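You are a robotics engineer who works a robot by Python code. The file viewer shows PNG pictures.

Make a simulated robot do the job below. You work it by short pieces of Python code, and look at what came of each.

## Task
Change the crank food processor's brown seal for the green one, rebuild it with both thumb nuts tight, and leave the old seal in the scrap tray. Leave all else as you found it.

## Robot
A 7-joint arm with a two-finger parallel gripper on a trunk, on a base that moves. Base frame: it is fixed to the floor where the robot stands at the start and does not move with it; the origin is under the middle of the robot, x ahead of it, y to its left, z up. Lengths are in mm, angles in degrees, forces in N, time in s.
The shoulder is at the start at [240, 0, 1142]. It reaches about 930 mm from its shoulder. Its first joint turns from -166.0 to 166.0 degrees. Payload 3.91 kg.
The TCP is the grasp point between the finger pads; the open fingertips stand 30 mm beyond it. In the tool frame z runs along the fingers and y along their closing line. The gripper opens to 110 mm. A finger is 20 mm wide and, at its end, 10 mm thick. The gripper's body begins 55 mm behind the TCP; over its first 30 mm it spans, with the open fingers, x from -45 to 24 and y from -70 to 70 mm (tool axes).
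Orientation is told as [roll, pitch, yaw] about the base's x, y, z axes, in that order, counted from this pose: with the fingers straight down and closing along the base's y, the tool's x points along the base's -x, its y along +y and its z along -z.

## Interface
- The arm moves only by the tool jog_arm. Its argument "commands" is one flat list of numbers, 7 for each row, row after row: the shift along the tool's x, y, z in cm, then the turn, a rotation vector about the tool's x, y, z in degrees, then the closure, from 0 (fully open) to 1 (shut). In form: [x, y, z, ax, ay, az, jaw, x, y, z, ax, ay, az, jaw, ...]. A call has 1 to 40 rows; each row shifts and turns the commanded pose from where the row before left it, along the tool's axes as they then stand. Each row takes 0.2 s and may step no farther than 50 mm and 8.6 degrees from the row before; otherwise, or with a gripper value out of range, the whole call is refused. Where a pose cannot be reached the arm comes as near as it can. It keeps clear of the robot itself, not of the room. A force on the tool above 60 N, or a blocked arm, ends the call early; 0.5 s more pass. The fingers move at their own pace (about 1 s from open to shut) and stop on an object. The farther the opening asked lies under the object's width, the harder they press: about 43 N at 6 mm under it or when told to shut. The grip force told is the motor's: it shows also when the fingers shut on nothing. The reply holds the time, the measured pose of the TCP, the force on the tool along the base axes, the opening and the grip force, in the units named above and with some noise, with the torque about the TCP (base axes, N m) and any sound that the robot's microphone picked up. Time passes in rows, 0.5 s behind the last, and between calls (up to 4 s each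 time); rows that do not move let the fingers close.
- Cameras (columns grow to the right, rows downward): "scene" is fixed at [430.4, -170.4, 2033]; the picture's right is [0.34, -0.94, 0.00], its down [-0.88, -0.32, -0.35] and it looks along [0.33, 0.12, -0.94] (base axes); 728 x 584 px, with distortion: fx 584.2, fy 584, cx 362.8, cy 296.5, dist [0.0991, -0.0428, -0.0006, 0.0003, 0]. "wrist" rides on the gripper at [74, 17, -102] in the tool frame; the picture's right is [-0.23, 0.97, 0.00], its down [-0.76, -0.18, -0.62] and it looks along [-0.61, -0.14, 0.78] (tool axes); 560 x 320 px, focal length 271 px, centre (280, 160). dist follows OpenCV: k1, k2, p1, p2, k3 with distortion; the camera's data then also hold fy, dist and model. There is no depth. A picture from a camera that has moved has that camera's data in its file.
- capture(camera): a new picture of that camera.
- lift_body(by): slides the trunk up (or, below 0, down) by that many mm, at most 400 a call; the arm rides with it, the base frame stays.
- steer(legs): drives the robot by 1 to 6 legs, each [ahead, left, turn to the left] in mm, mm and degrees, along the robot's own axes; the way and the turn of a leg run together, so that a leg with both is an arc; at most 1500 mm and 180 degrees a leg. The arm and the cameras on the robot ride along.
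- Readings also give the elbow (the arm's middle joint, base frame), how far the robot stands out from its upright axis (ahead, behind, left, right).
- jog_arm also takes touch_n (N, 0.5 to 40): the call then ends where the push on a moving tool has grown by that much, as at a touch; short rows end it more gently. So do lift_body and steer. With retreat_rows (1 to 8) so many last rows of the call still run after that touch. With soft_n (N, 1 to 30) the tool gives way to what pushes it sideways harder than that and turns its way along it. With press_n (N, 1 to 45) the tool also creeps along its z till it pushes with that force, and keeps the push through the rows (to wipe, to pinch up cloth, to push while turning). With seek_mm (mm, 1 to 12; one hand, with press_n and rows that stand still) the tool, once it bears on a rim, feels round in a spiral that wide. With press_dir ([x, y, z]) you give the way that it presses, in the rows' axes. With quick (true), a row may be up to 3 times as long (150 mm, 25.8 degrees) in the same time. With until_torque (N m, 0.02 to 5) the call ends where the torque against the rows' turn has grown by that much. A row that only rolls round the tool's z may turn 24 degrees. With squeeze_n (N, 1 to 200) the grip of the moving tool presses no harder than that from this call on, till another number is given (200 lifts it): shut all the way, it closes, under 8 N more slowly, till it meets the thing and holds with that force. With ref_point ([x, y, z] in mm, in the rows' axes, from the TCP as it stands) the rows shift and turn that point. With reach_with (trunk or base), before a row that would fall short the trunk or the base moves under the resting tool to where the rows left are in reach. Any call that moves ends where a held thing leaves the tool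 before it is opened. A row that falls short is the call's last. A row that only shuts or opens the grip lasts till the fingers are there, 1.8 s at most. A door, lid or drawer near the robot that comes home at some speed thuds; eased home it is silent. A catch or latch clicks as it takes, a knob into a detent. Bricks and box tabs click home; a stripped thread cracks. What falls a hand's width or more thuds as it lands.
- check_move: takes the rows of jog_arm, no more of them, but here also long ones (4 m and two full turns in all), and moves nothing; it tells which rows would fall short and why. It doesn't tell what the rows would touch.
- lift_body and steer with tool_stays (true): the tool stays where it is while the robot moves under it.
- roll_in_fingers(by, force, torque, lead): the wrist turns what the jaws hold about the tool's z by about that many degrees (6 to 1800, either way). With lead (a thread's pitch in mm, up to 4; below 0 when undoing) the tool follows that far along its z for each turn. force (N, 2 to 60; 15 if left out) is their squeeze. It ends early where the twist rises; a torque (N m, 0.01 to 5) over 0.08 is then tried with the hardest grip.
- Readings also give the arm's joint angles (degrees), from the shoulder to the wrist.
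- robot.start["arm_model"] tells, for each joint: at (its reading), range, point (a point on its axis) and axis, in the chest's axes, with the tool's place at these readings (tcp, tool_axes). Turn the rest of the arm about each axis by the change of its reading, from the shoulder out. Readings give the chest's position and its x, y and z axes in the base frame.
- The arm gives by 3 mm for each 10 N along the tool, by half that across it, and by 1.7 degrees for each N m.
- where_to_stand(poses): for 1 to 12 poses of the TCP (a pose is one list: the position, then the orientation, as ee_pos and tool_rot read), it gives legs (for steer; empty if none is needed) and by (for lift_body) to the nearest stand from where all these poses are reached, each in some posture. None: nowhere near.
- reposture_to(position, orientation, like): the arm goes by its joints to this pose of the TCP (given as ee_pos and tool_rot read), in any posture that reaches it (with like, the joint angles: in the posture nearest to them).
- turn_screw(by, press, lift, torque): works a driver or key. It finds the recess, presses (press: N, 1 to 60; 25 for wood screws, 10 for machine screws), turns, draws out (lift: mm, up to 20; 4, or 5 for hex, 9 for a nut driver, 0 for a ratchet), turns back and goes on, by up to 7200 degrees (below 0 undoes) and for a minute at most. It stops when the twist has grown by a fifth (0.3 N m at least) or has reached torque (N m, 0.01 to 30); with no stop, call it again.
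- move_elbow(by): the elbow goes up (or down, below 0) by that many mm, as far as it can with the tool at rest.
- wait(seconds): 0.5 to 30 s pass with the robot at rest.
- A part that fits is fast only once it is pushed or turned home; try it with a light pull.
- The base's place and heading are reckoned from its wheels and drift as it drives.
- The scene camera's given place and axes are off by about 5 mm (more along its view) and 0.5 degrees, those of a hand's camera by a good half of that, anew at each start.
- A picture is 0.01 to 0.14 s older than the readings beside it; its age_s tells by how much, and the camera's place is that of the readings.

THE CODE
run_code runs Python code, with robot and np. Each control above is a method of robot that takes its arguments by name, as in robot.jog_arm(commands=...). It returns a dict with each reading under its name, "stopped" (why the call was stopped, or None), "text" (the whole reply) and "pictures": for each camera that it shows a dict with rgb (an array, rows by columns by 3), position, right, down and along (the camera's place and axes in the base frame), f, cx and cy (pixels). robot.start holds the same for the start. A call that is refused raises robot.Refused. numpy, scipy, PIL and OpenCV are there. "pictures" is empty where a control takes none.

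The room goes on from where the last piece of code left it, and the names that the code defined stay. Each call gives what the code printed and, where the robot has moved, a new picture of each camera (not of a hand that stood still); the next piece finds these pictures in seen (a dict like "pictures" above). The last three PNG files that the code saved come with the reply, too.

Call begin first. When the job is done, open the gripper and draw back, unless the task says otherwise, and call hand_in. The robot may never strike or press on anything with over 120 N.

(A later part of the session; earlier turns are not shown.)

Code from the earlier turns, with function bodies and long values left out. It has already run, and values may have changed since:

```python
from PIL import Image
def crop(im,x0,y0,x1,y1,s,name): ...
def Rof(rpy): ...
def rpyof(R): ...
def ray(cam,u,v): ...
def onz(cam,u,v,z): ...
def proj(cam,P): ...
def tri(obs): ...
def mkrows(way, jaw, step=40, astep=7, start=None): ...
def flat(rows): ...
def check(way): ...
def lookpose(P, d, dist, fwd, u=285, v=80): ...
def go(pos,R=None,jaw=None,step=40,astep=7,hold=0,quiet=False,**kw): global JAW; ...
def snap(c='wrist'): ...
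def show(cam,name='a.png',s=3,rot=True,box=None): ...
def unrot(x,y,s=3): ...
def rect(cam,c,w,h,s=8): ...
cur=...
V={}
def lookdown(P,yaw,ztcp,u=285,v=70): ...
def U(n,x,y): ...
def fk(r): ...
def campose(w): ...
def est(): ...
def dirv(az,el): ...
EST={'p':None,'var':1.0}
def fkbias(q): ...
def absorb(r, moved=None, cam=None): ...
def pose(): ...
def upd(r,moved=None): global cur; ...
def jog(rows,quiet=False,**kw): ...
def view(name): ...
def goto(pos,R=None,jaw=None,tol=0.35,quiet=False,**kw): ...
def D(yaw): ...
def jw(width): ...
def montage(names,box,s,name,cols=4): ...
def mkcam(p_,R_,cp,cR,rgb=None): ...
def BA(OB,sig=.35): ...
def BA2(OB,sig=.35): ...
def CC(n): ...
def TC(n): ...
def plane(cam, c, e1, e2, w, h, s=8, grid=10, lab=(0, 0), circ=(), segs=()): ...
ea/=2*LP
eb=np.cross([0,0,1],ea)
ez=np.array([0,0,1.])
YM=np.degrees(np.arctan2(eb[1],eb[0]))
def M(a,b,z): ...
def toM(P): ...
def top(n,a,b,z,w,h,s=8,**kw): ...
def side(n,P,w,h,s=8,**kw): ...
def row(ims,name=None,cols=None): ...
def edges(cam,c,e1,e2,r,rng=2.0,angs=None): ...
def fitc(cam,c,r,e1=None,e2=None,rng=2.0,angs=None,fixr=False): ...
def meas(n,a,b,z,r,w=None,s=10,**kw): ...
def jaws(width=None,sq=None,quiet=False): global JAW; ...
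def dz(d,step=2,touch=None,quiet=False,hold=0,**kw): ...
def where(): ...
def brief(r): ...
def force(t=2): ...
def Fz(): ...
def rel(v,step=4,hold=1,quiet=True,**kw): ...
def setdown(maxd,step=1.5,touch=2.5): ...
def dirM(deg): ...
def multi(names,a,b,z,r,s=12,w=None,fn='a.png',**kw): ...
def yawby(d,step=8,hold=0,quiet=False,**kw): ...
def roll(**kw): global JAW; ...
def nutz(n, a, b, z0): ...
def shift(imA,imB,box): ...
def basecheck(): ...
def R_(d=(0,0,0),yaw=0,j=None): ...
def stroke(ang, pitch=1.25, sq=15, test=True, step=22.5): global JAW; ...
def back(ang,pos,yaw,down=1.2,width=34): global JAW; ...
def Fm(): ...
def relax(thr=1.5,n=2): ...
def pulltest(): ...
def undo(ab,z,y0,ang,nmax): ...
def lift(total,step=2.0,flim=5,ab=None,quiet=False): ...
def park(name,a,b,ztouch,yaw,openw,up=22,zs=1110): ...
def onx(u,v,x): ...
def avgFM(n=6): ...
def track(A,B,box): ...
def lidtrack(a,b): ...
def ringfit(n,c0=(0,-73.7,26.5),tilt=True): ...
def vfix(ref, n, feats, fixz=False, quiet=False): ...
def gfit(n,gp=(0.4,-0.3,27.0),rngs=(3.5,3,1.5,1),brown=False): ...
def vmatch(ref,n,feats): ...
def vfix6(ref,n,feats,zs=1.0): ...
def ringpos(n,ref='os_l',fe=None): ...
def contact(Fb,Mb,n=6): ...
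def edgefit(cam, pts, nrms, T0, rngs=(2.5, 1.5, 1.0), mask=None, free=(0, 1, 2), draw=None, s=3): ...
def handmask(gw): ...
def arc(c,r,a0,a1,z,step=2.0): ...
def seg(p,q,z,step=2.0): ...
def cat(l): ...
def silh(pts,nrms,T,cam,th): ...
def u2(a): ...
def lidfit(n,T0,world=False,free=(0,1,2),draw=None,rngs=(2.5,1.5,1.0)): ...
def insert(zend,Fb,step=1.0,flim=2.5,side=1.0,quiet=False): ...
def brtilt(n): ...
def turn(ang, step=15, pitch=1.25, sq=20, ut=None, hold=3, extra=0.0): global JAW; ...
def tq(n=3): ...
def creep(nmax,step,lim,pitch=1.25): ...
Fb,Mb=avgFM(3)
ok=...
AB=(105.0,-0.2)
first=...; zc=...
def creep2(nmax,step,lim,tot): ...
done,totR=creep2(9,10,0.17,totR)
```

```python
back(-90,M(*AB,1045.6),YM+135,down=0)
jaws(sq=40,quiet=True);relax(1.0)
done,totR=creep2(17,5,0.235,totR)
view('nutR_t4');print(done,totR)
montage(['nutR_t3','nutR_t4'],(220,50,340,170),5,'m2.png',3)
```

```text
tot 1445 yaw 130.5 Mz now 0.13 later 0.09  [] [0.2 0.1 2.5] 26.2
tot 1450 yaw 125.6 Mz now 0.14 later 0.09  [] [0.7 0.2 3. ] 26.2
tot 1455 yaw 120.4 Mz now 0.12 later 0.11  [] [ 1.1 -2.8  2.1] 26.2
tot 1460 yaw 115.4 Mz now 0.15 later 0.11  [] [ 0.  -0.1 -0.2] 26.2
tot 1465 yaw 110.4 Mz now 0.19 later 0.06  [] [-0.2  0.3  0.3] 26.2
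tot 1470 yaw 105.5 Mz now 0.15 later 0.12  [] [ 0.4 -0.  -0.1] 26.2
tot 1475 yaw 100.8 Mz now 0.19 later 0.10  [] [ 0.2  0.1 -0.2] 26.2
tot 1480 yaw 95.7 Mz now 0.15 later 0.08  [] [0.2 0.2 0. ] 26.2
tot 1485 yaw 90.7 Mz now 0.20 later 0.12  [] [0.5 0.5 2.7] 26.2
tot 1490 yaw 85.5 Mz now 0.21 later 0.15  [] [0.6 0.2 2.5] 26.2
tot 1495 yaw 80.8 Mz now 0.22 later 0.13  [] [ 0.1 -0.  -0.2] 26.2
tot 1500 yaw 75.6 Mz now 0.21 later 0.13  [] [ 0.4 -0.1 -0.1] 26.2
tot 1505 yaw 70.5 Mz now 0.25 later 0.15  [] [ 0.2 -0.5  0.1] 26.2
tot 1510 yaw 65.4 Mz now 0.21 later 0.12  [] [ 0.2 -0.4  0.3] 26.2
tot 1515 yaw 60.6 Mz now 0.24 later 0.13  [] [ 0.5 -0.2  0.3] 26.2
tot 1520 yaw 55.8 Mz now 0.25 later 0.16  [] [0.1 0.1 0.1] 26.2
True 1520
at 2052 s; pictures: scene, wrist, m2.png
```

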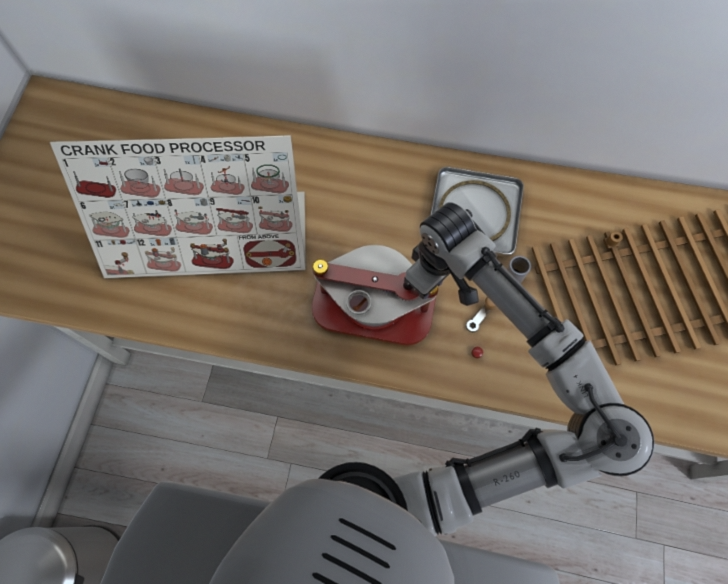

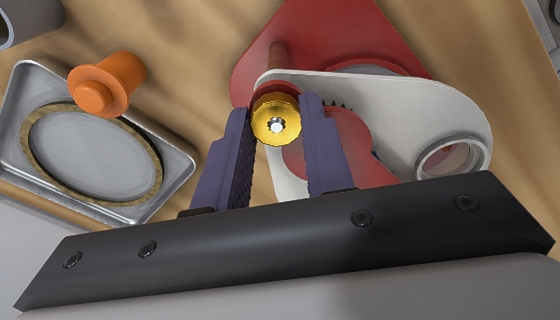

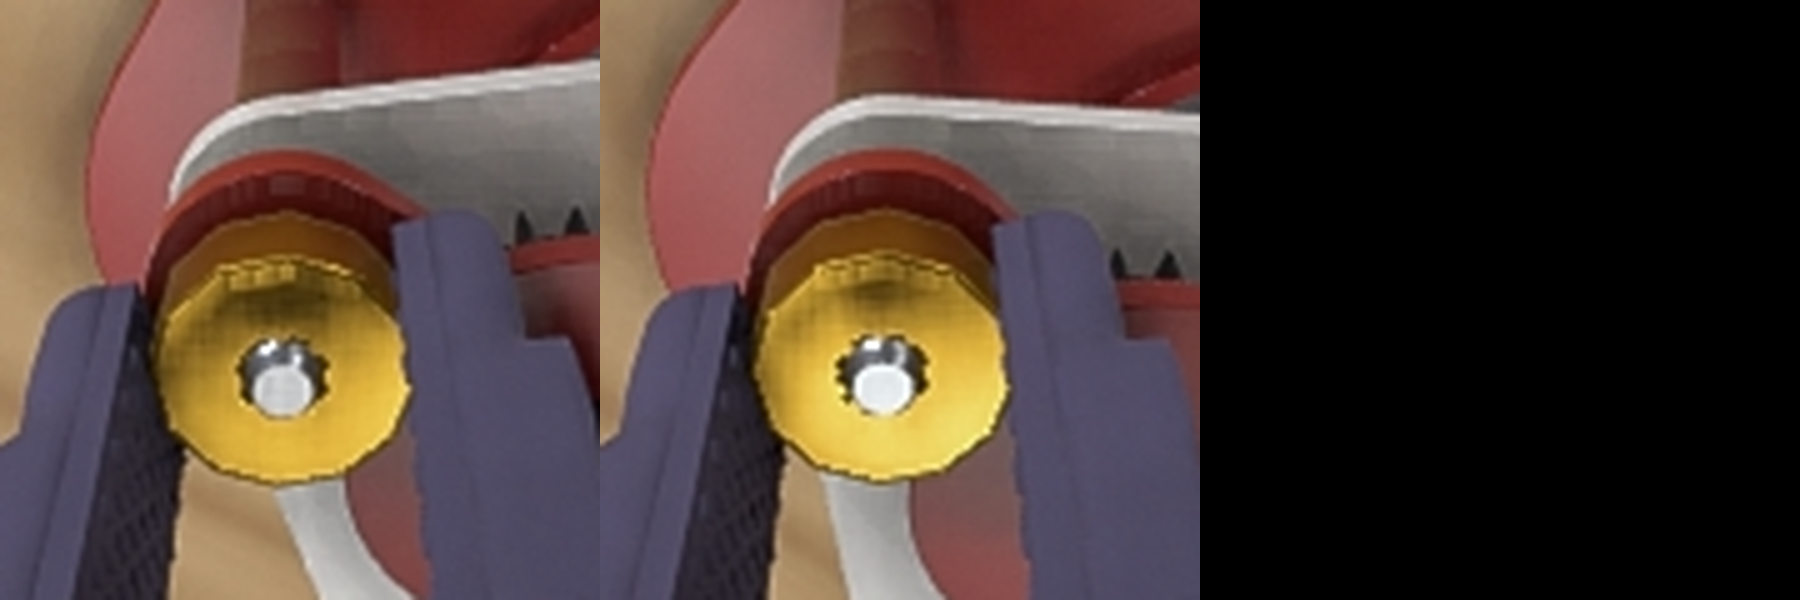

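```python
jaws(35)
dz(45,step=6,hold=1);view('nutR_done')
for n in ['cr_g','cr_l','cr_l2','sh1','cr1','cr2','pk_crank','cap3','cap_g','cap_l2','pk_cap','tu1','tu_g','tu_l','pu_g','pu_l','pu_l2']:
    if n in V: print(n,np.round(toM(V[n]['p']),1),V[n]['rot'],V[n]['gw'],V[n]['q'])
go(M(105,0,1125),D(YM+55),quiet=True)
go(M(75,21,1125),D(YM-29.4),quiet=True)
goto(M(75.5,21.3,1100),D(YM-29.4),jaw=jw(30),step=10);view('sh_b')
basecheck()
montage(['cr1','cr2','cr_g','cr_l','cr_l2','sh1','pk_crank','sh_b'],(160,0,400,200),2,'m2.png',4)
```

```text
M [104.7, 0.1, 1045.9] rot [0.1, -0.1, 64.3] F [-1.1, 0.1, 0.2] Fm [-0.09, -0.1, 0.05] Mo [0.01, 0.0, -0.01] w 35.2 gf 0.0  
M [104.8, -0.0, 1089.9] rot [0.1, -0.1, 64.3] F [-0.2, 0.4, 0.3] Fm  Mo [-0.03, 0.03, 0.02] w 35.2 gf 0.1  
cr_g [  76.2   22.  1062.9] [  0.3   0.  -20.2] 14.9 [61.9, 105.8, -81.6, 112.6, 107.8, -91.1, 81.2]
cr_l [  75.8   21.3 1071.3] [  0.3   0.  -20.2] 14.9 [62.0, 106.2, -80.7, 112.3, 108.6, -91.8, 81.1]
cr_l2 [  75.3   21.  1083.6] [  0.5   0.1 -20.2] 14.9 [61.9, 106.8, -79.3, 111.6, 109.8, -93.0, 81.0]
sh1 [  63.    -0.1 1092.1] [-0.1 -0.2  9. ] 44.0 [61.7, 104.5, -74.6, 114.9, 109.6, -97.4, 56.3]
cr1 [  63.1    0.3 1095. ] [  0.1   0.  -20.7] 44.2 [62.6, 107.2, -76.7, 115.0, 111.2, -94.1, 84.8]
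cr2 [  63.2    0.1 1111.8] [ 0.  -0.1 69.1] 44.2 [60.9, 103.7, -72.1, 113.4, 110.1, -100.3, -3.7]
pk_crank [222.    9.5 940.1] [  0.1   0.1 -19.7] 30.0 [77.5, 93.0, -91.4, 111.8, 92.3, -87.6, 62.7]
cap3 [  63.3   -0.  1072.7] [ -0.1   0.1 -20.7] 39.8 [62.9, 108.1, -79.7, 116.0, 110.9, -91.0, 84.4]
cap_g [  63.3   -0.1 1072.6] [ -0.1   0.1 -20.7] 21.4 [62.9, 108.1, -79.7, 116.0, 110.9, -91.0, 84.4]
cap_l2 [  63.3    0.9 1094.9] [ -0.1   0.3 -20.7] 21.4 [62.7, 109.3, -77.3, 114.3, 112.9, -93.1, 83.9]
pk_cap [226.  -67.9 950.8] [  0.1   0.1 -21.1] 36.1 [89.1, 89.6, -89.5, 125.4, 90.1, -90.6, 66.2]
tu1 [ -21.7  -45.7 1095.4] [0.  0.2 9.3] 60.7 [53.8, 107.1, -73.2, 121.6, 113.5, -94.6, 71.0]
tu_g [ -21.8  -45.8 1060.3] [-0.2 -0.3  9.2] 41.2 [53.8, 105.1, -77.4, 124.4, 109.1, -91.6, 72.2]
tu_l [ -21.9  -45.6 1080.3] [-0.2 -0.3  9.2] 41.2 [53.8, 105.9, -74.9, 123.1, 111.2, -93.5, 71.8]
pu_g [ -21.9  -45.9 1088.1] [ 0.  -0.3  9.2] 22.3 [54.4, 108.2, -75.3, 122.8, 113.0, -91.6, 70.7]
pu_l [ -22.1  -45.4 1107.6] [ 0.  -0.3  9.2] 22.3 [54.3, 109.2, -73.1, 121.2, 114.9, -93.5, 70.3]
pu_l2 [ -23.5  -44.8 1172.7] [-0.1 -0.2  9.3] 22.3 [53.6, 113.5, -66.6, 115.1, 121.3, -99.3, 68.6]
M [75.3, 21.6, 1100.1] rot [-0.1, -0.2, -20.4] F [0.2, -0.2, -0.8] Fm  Mo [-0.01, 0.02, 0.0] w 30.0 gf 0.0  
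base shift L ([-0.22, -0.22], 0.999) R ([-0.15, -0.36], 0.999)
at 2062 s; pictures: scene, wrist, m2.png
```

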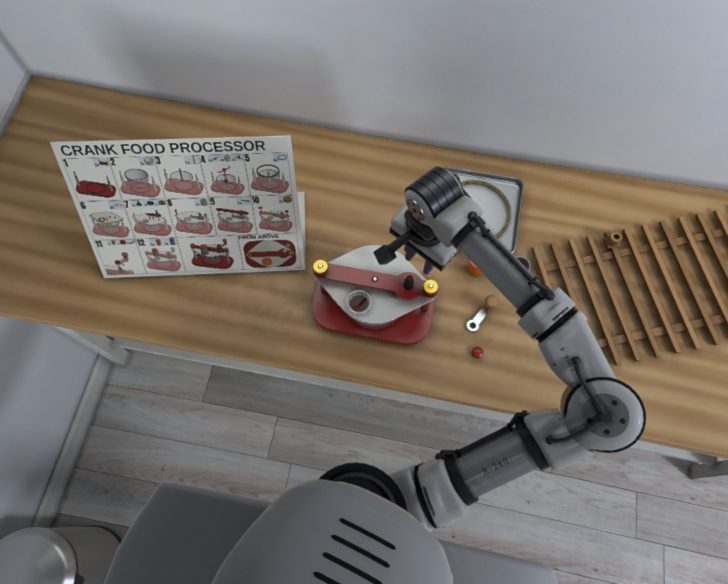

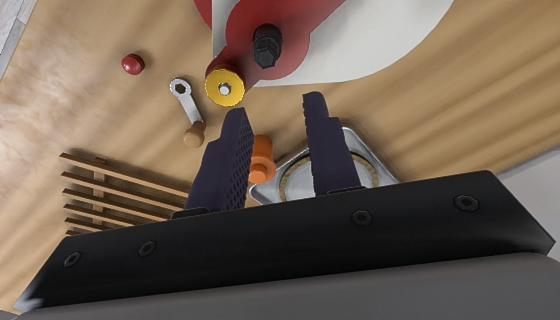

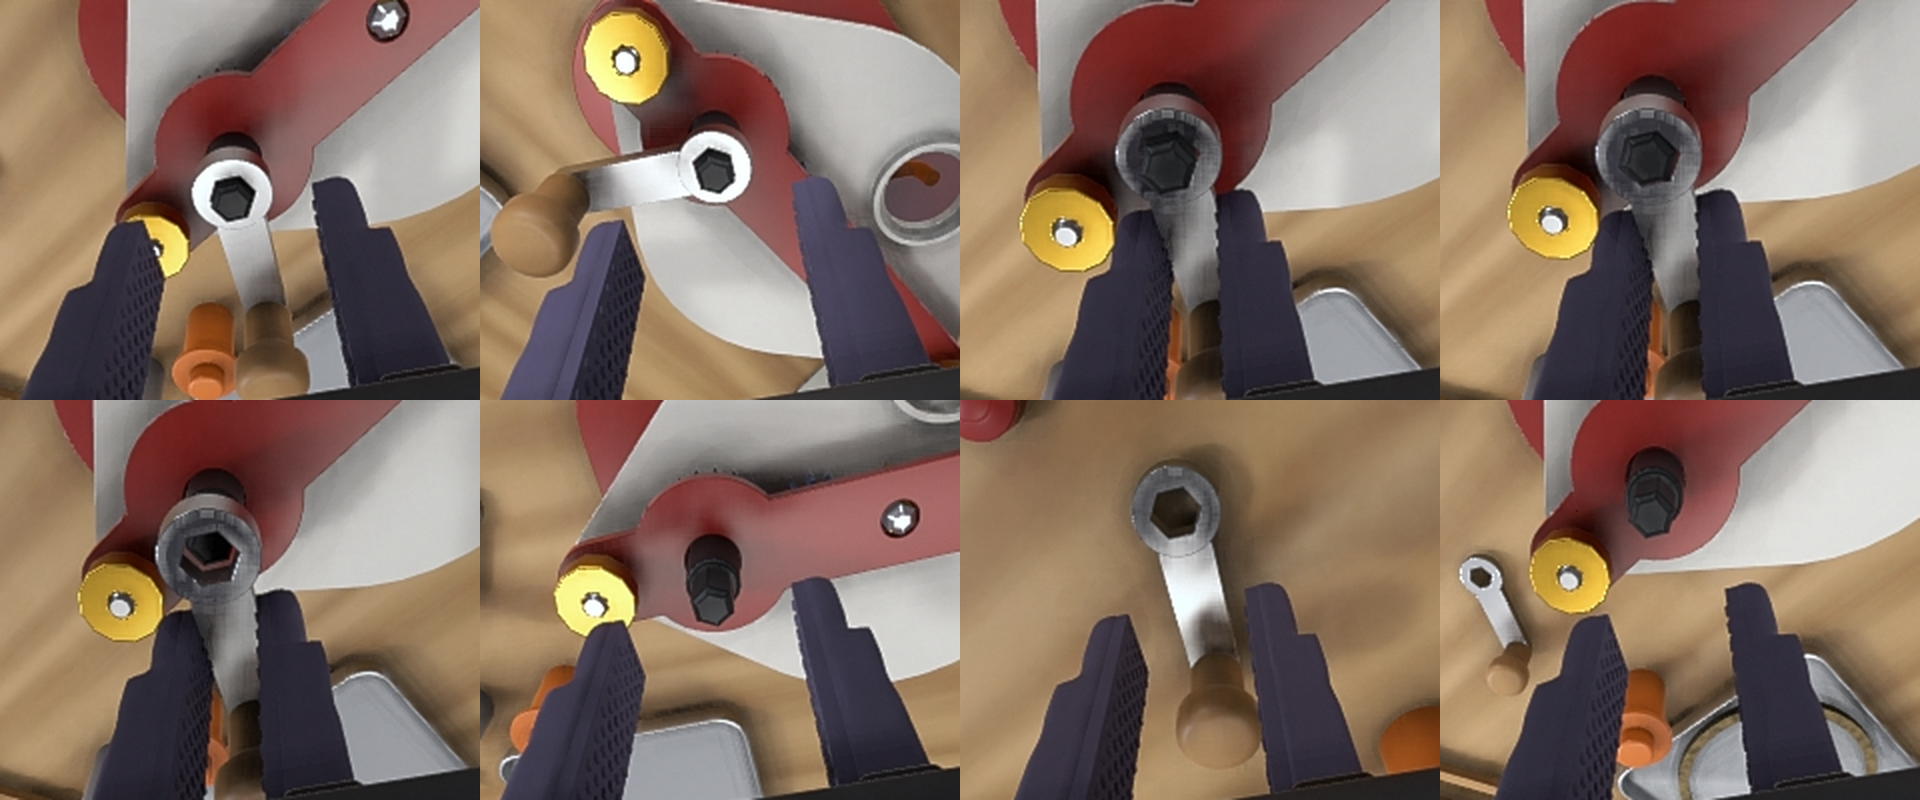

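```python
goto(V['sh1']['p'],V['sh1']['R'],jaw=jw(44),step=10,quiet=True);view('sh1b')
def bright(I,g=0.5): return Image.fromarray((255*(np.asarray(I)/255.)**g).astype(np.uint8))
row([bright(top(n,63.3,0,1047,30,30,20,grid=5)) for n in ['sh1','sh1b','sh_b']],'m.png')
go(M(63,0,1125),D(YM-10),quiet=True)
go(M(221.7,9.5,1125),D(YM-29),jaw=jw(30),quiet=True)
goto(M(221.7,9.5,985),D(YM-29),quiet=True);view('crk_a')
goto(M(221.7,9.5,950),D(YM-29),step=10,quiet=True);view('crk_b')
row([top('crk_b',225,15,888,80,100,9,grid=5),top('crk_a',225,15,888,80,100,9,grid=5)],'m2.png')
montage(['cr_g','cr_l','cr_l2'],(225,40,315,200),7,'m3.png',3)
```

```text
at 2073 s; pictures: scene, wrist, m.png, m2.png, m3.png
```

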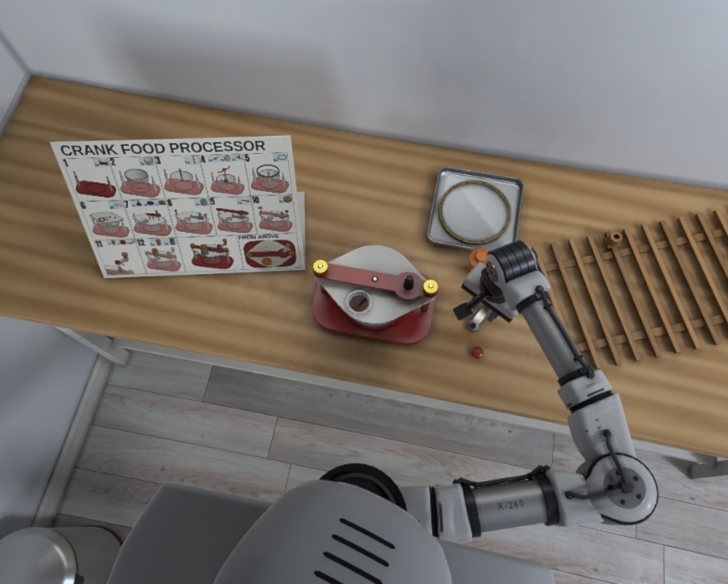

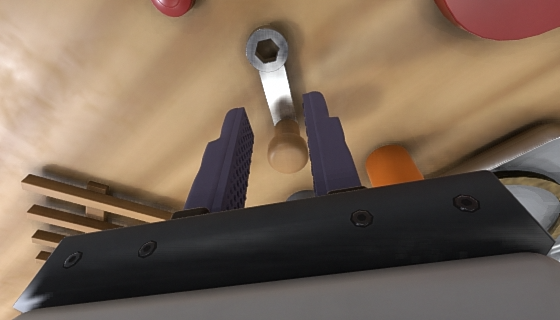

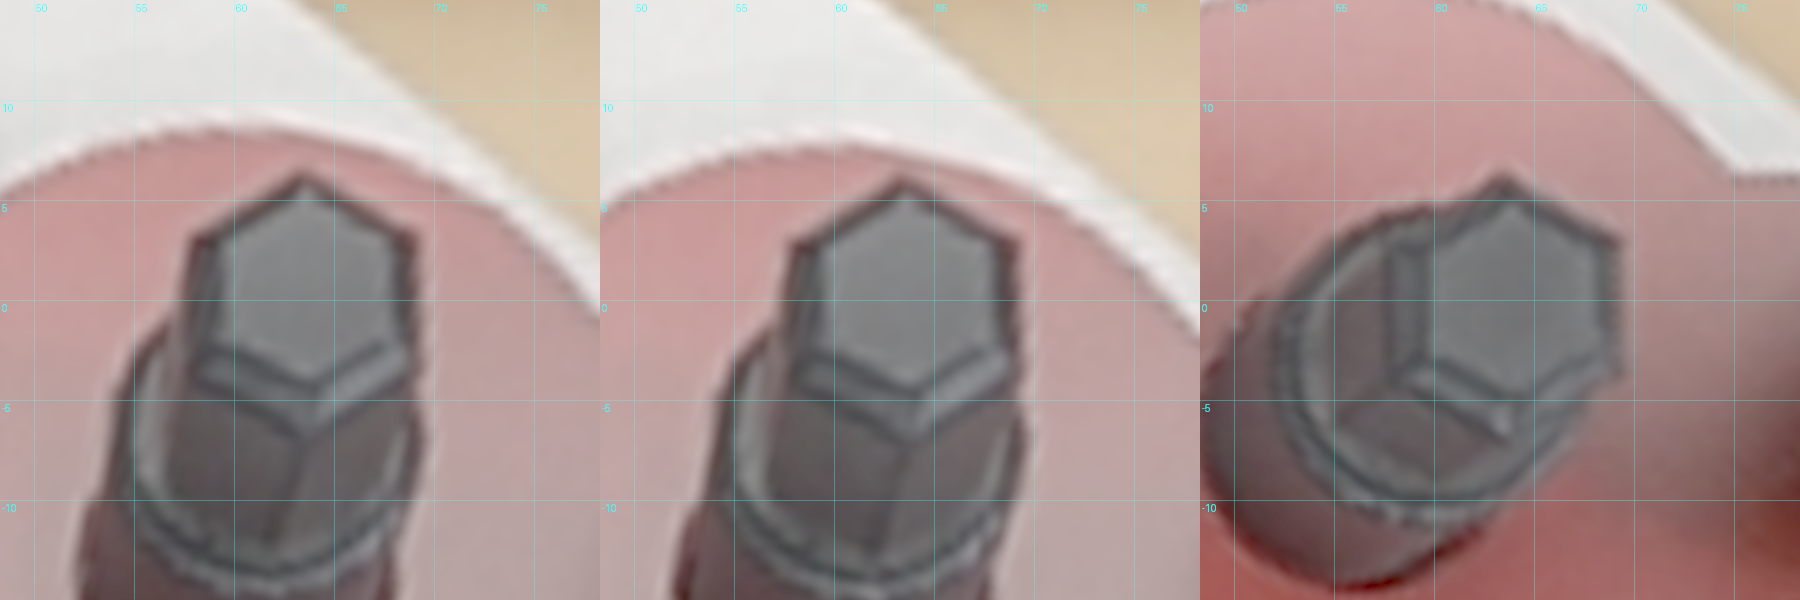

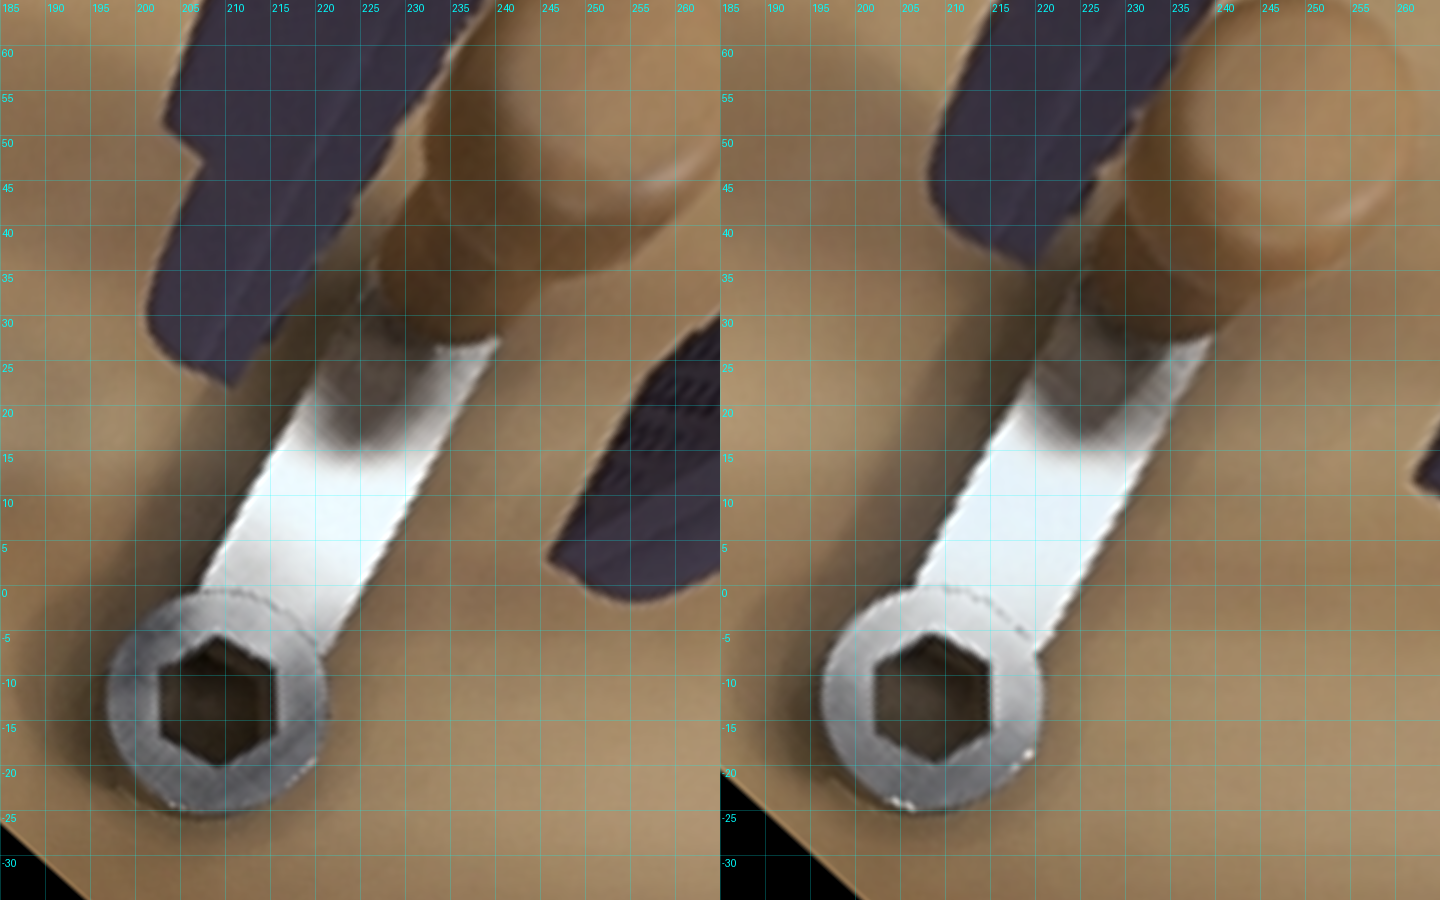

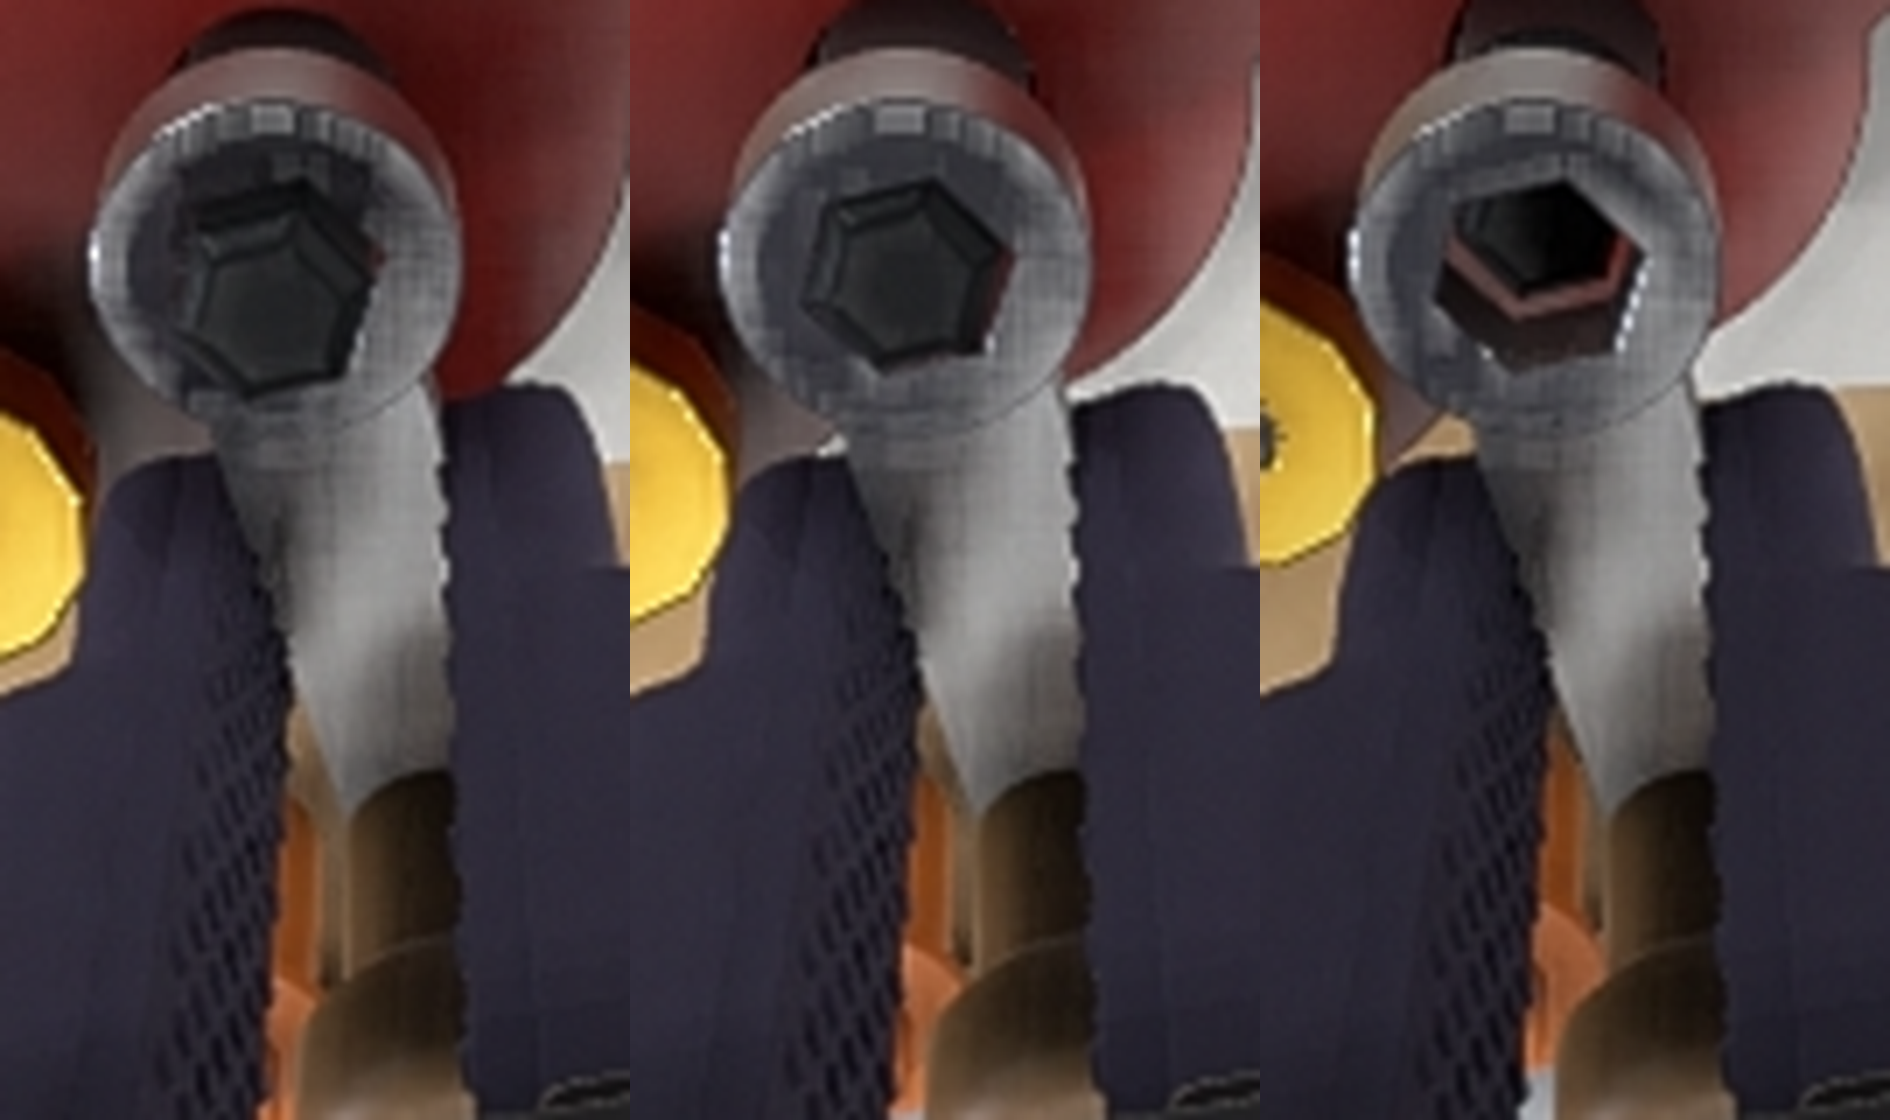

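```python
hub=np.array([208.9,-12.7]);u_=np.array([np.sin(np.radians(29)),np.cos(np.radians(29))]);n_=np.array([u_[1],-u_[0]])
kn=hub+55*u_
segs=[(*(hub+s*8*n_),*(kn+s*8*n_)) for s in (-1,1)]
row([top(n,225,15,888,70,90,6,grid=10,segs=segs,circ=[(*hub,12),(*kn,9)]) for n in ['br_g2','pin_g','spR_l','nutR_l']],'m.png')
U=u_[0]*ea+u_[1]*eb
ims=[]
for n in ['br_g2','pin_g','spR_l','nutR_l']:
    ims.append(plane(CC(n),M(*(hub+35*u_),905),U,ez,100,70,9,grid=10,lab=(35,905)))
row(ims,'m2.png',2)
hub0=np.array([63.3,0])
ims=[]
for n in ['rf','r','t9','t189','cr2','cap3']:
    if n in V:
        try: ims.append(plane(CC(n),M(*(hub0+35*u_),905+153),U,ez,100,70,6,grid=10,lab=(35,905)))
        except Exception as e: print(n,e)
row(ims,'m3.png',3)
```

```text
at 2073 s; pictures: m.png, m2.png, m3.png
```

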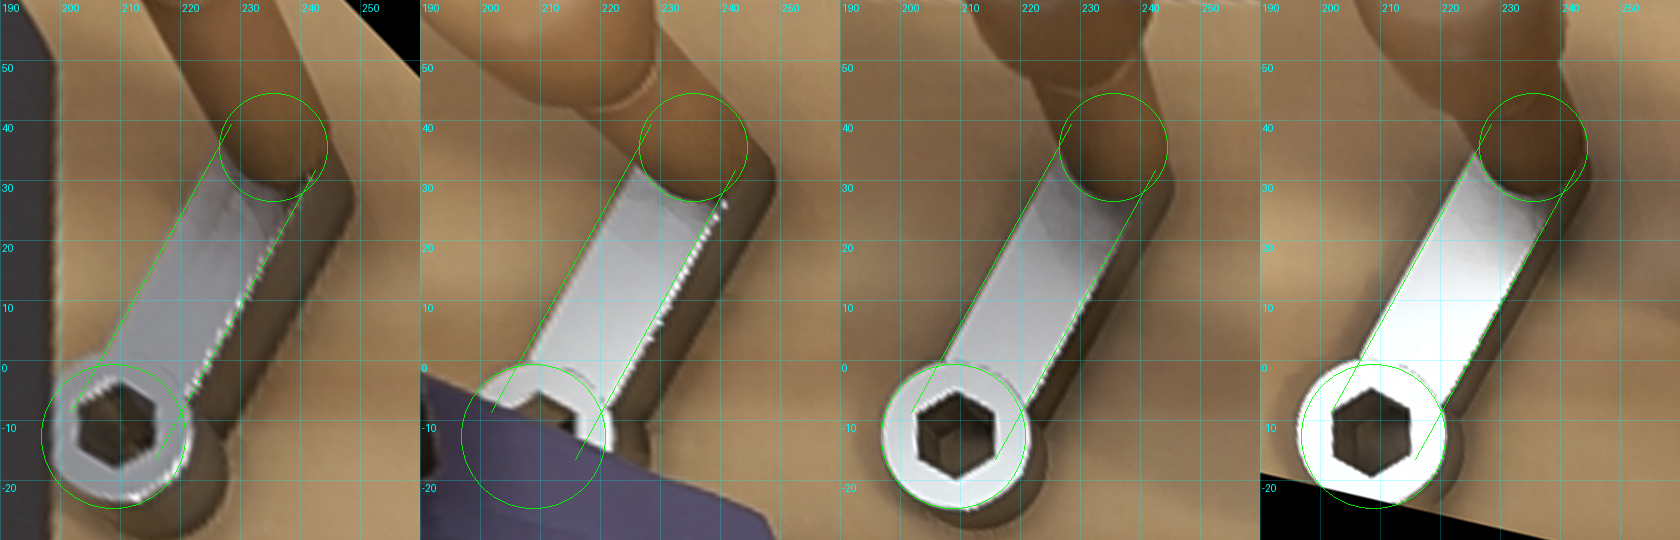

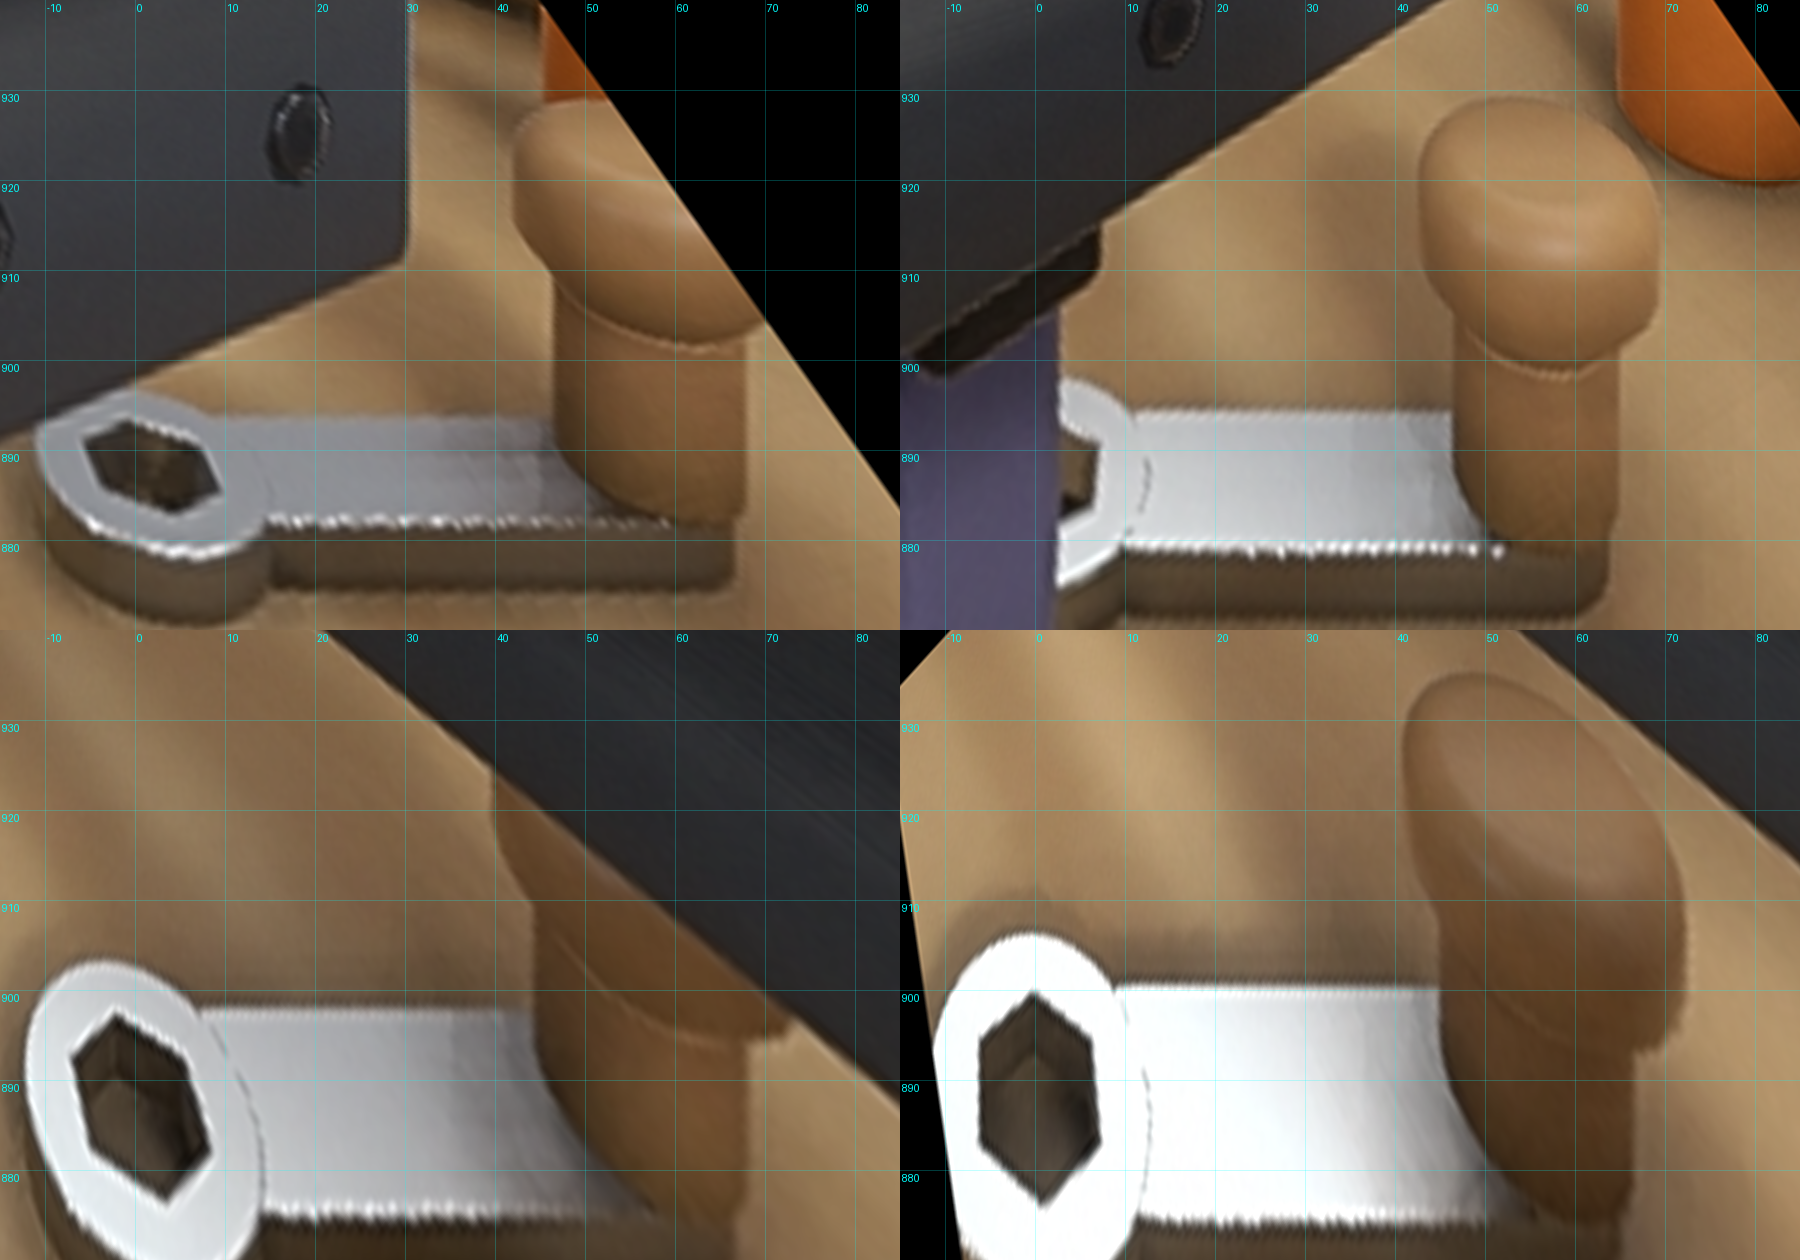

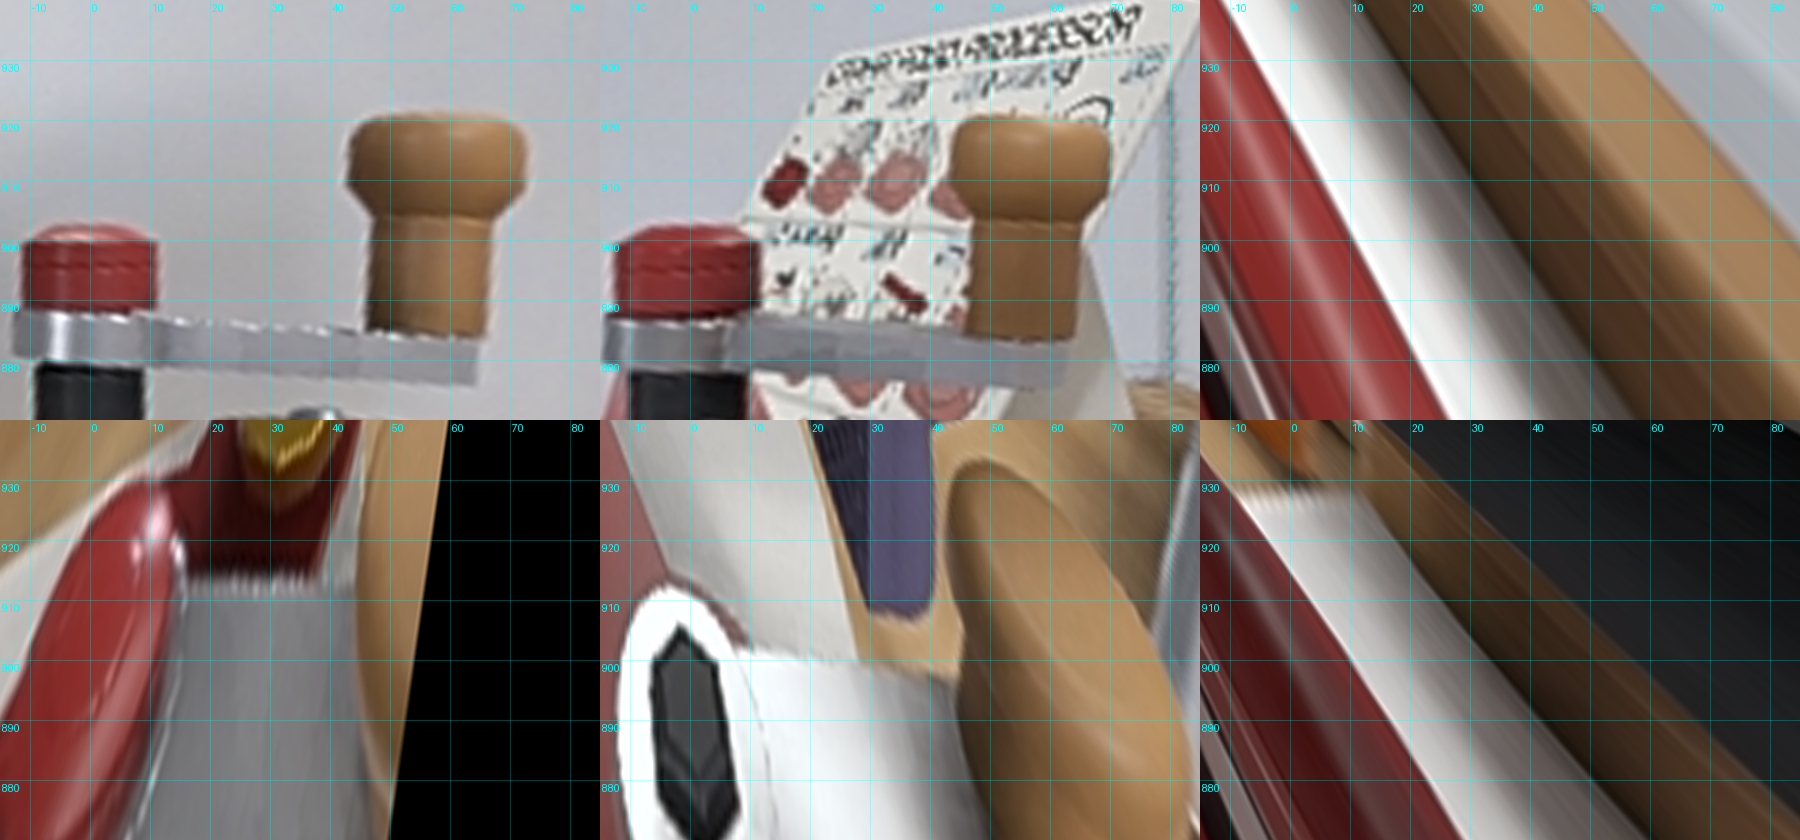

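```python
Rc=D(YM-29)
g=hub+24.5*u_
goto(M(*g,915),Rc,step=6,quiet=True)
dz(-6,step=1,touch=2);where()
dz(0.7,hold=3)
for i in range(3):
    if Fz()>0.7: dz(0.4,hold=3)
jaws(sq=43);view('crk_g')
dz(20,step=4,hold=3);view('crk_l')
montage(['cr_l2','crk_g','crk_l'],(225,40,315,200),6,'m3.png',3)
m,I=meas('crk_g',*hub,888,12,s=12);I.save('m.png')
print('hub rel TCP (M axes)',m[:2]-toM(V['crk_g']['p'])[:2])
```

```text
M [221.2, 8.0, 910.3] rot [-0.2, -0.1, -19.5] F [0.1, 0.4, 1.0] Fm  Mo [0.0, -0.02, -0.03] w 30.3 gf 0.1 stopped in row 6: the force on the tool changed by as much as was asked; the commanded pose now lies on the ro 
TCP in M [221.23, 8.0, 910.32] tip z 880.3 yaw-YM -28.7
M [221.2, 8.0, 910.6] rot [-0.2, -0.1, -19.5] F [-0.1, 0.4, -0.2] Fm [-0.4, -0.09, -0.18] Mo [-0.03, -0.01, 0.03] w 30.3 gf 0.1  
M [221.3, 8.0, 910.5] rot [-0.2, -0.1, -19.5] F [-0.3, -0.7, -0.4] Fm [-0.01, -0.12, 0.12] Mo [0.02, 0.05, 0.01] w 14.6 gf 42.7  
M [221.3, 8.3, 930.7] rot [-0.2, -0.1, -19.5] F [0.7, 0.1, 0.0] Fm [-0.18, 0.03, -0.7] Mo [-0.01, -0.04, 0.0] w 14.6 gf 42.7  
crk_g centre [209.64, -13.16, 888.0] r 12.36 res 0.12
hub rel TCP (M axes) [-11.643 -21.185]
at 2082 s; pictures: scene, wrist, m3.png, m.png
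```

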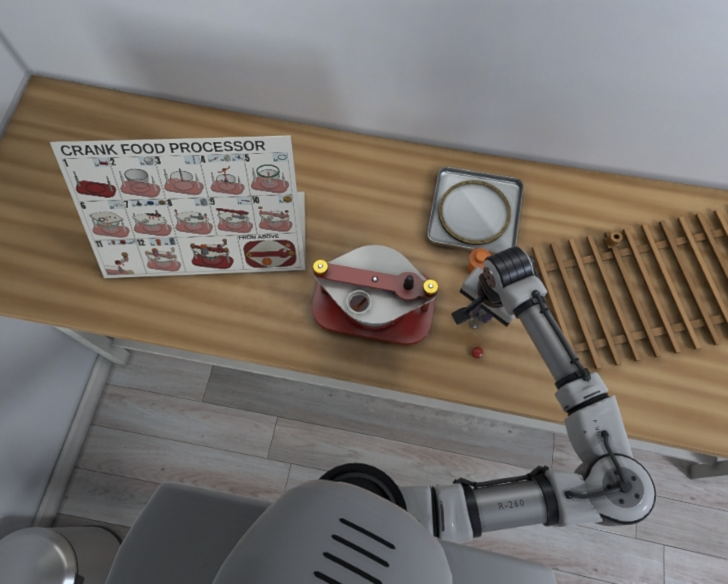

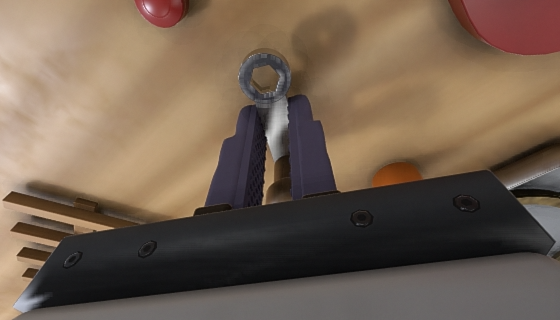

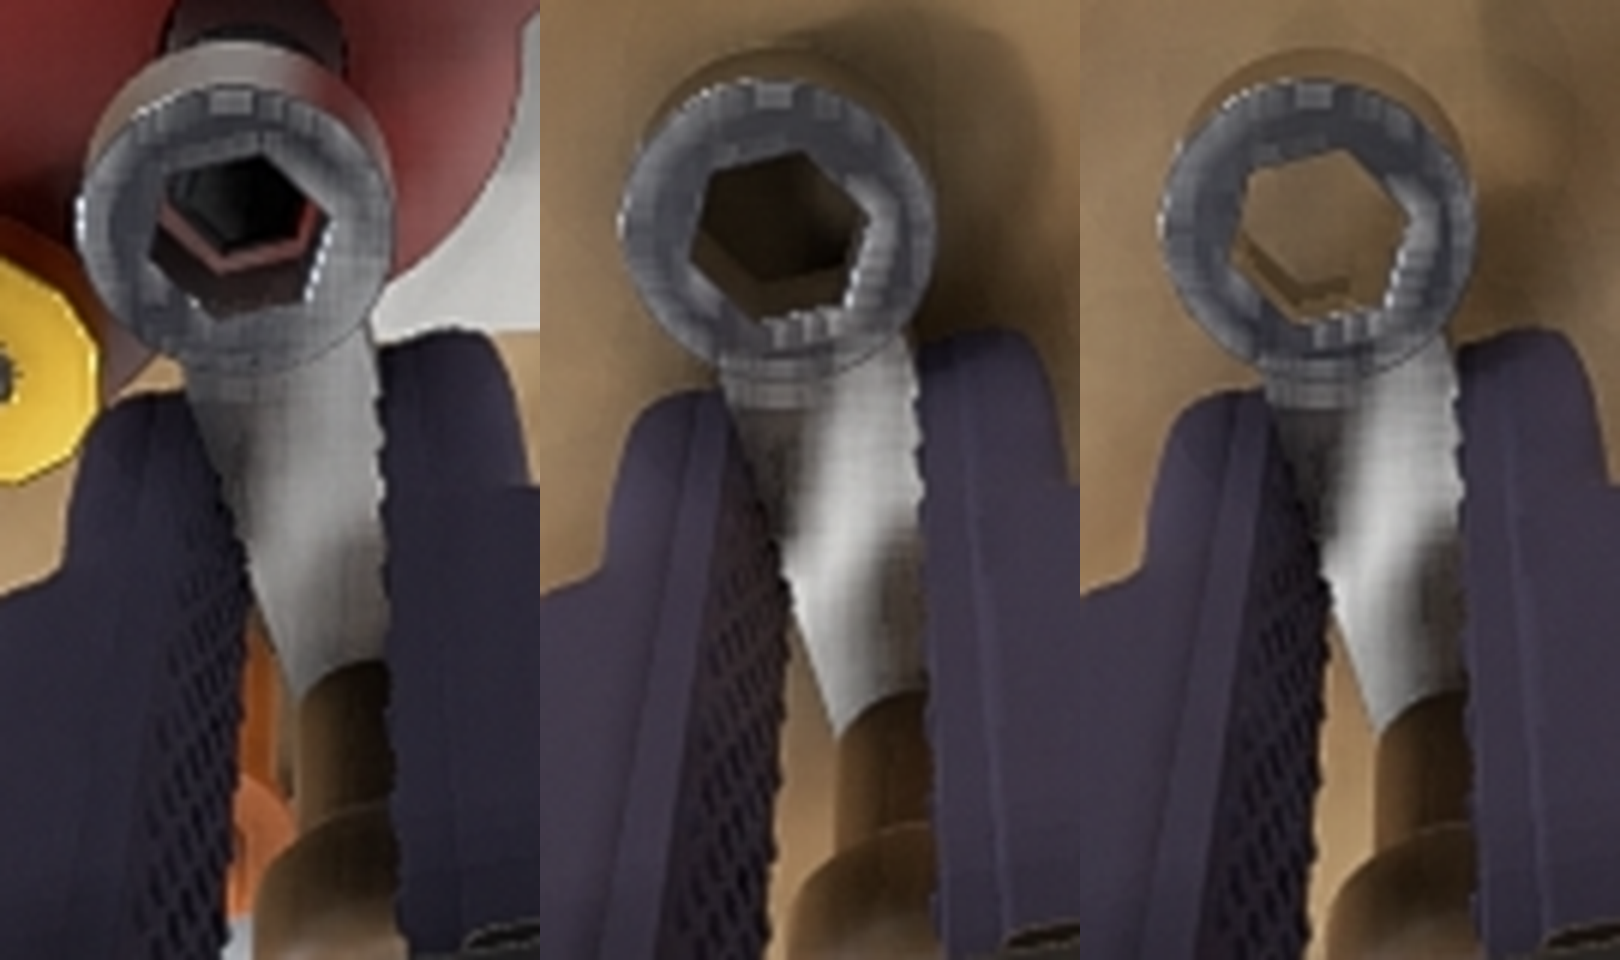

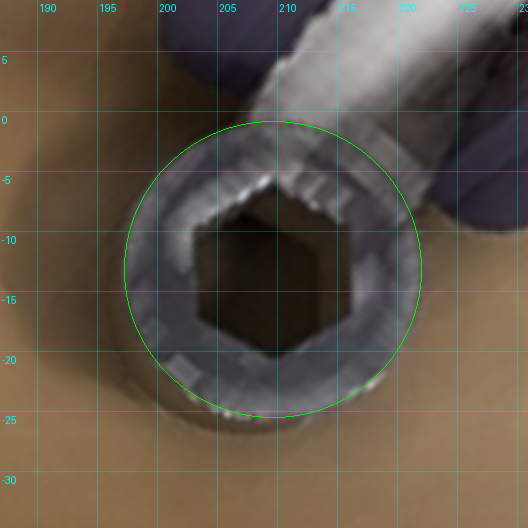

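```python
Rc=D(YM-28.5)
go(M(221,8,1130),Rc,quiet=True)
go(M(75.1,21.3,1130),Rc,quiet=True)
goto(M(75.1,21.3,1100),Rc,step=10,quiet=True);view('crk_h0')
goto(M(75.1,21.3,1081),Rc,step=4);view('crk_h')
def hubpos(n):
    w=V[n];w0=V['crk_g'];loc=w0['R'].T@(M(209.64,-13.16,888)-w0['p']);return toM(w['p']+w['R']@loc)
for n in ['crk_h0','crk_h']: print(n,hubpos(n))
h=hubpos('crk_h')
row([bright(top('crk_h',63.3,0,1047,36,36,18,grid=5,circ=[(h[0],h[1],6)])),bright(top('crk_h',63.3,0,h[2],36,36,18,grid=5,circ=[(h[0],h[1],12.3)])),bright(top('crk_h0',63.3,0,1047,36,36,18,grid=5))],'m.png')
vfix6('sh_b','crk_h',[(225,89,9,1028),(225,89,16,1026),(303,35,9,1012),(215,40,8,993),(133,64,11,890)])
montage(['cr_l2','crk_h'],(180,0,340,130),6,'m3.png',2)
```

```text
M [75.0, 21.6, 1081.1] rot [0.2, 0.2, -19.3] F [0.4, -0.3, -1.2] Fm  Mo [-0.01, -0.03, 0.03] w 14.6 gf 42.6  
crk_h0 [  63.604   -0.268 1077.393]
crk_h [  63.275    0.309 1058.708]
visual TCP [74.99, 21.54, 1080.5] est [75.04, 21.57, 1081.1] drot [-0.01, -0.01, -0.29] res [ 0.  -0.2  0.1 -0.2  0.1  0.1 -0.3  0.3  0.  -0. ]
at 2090 s; pictures: scene, wrist, m.png, m3.png
```

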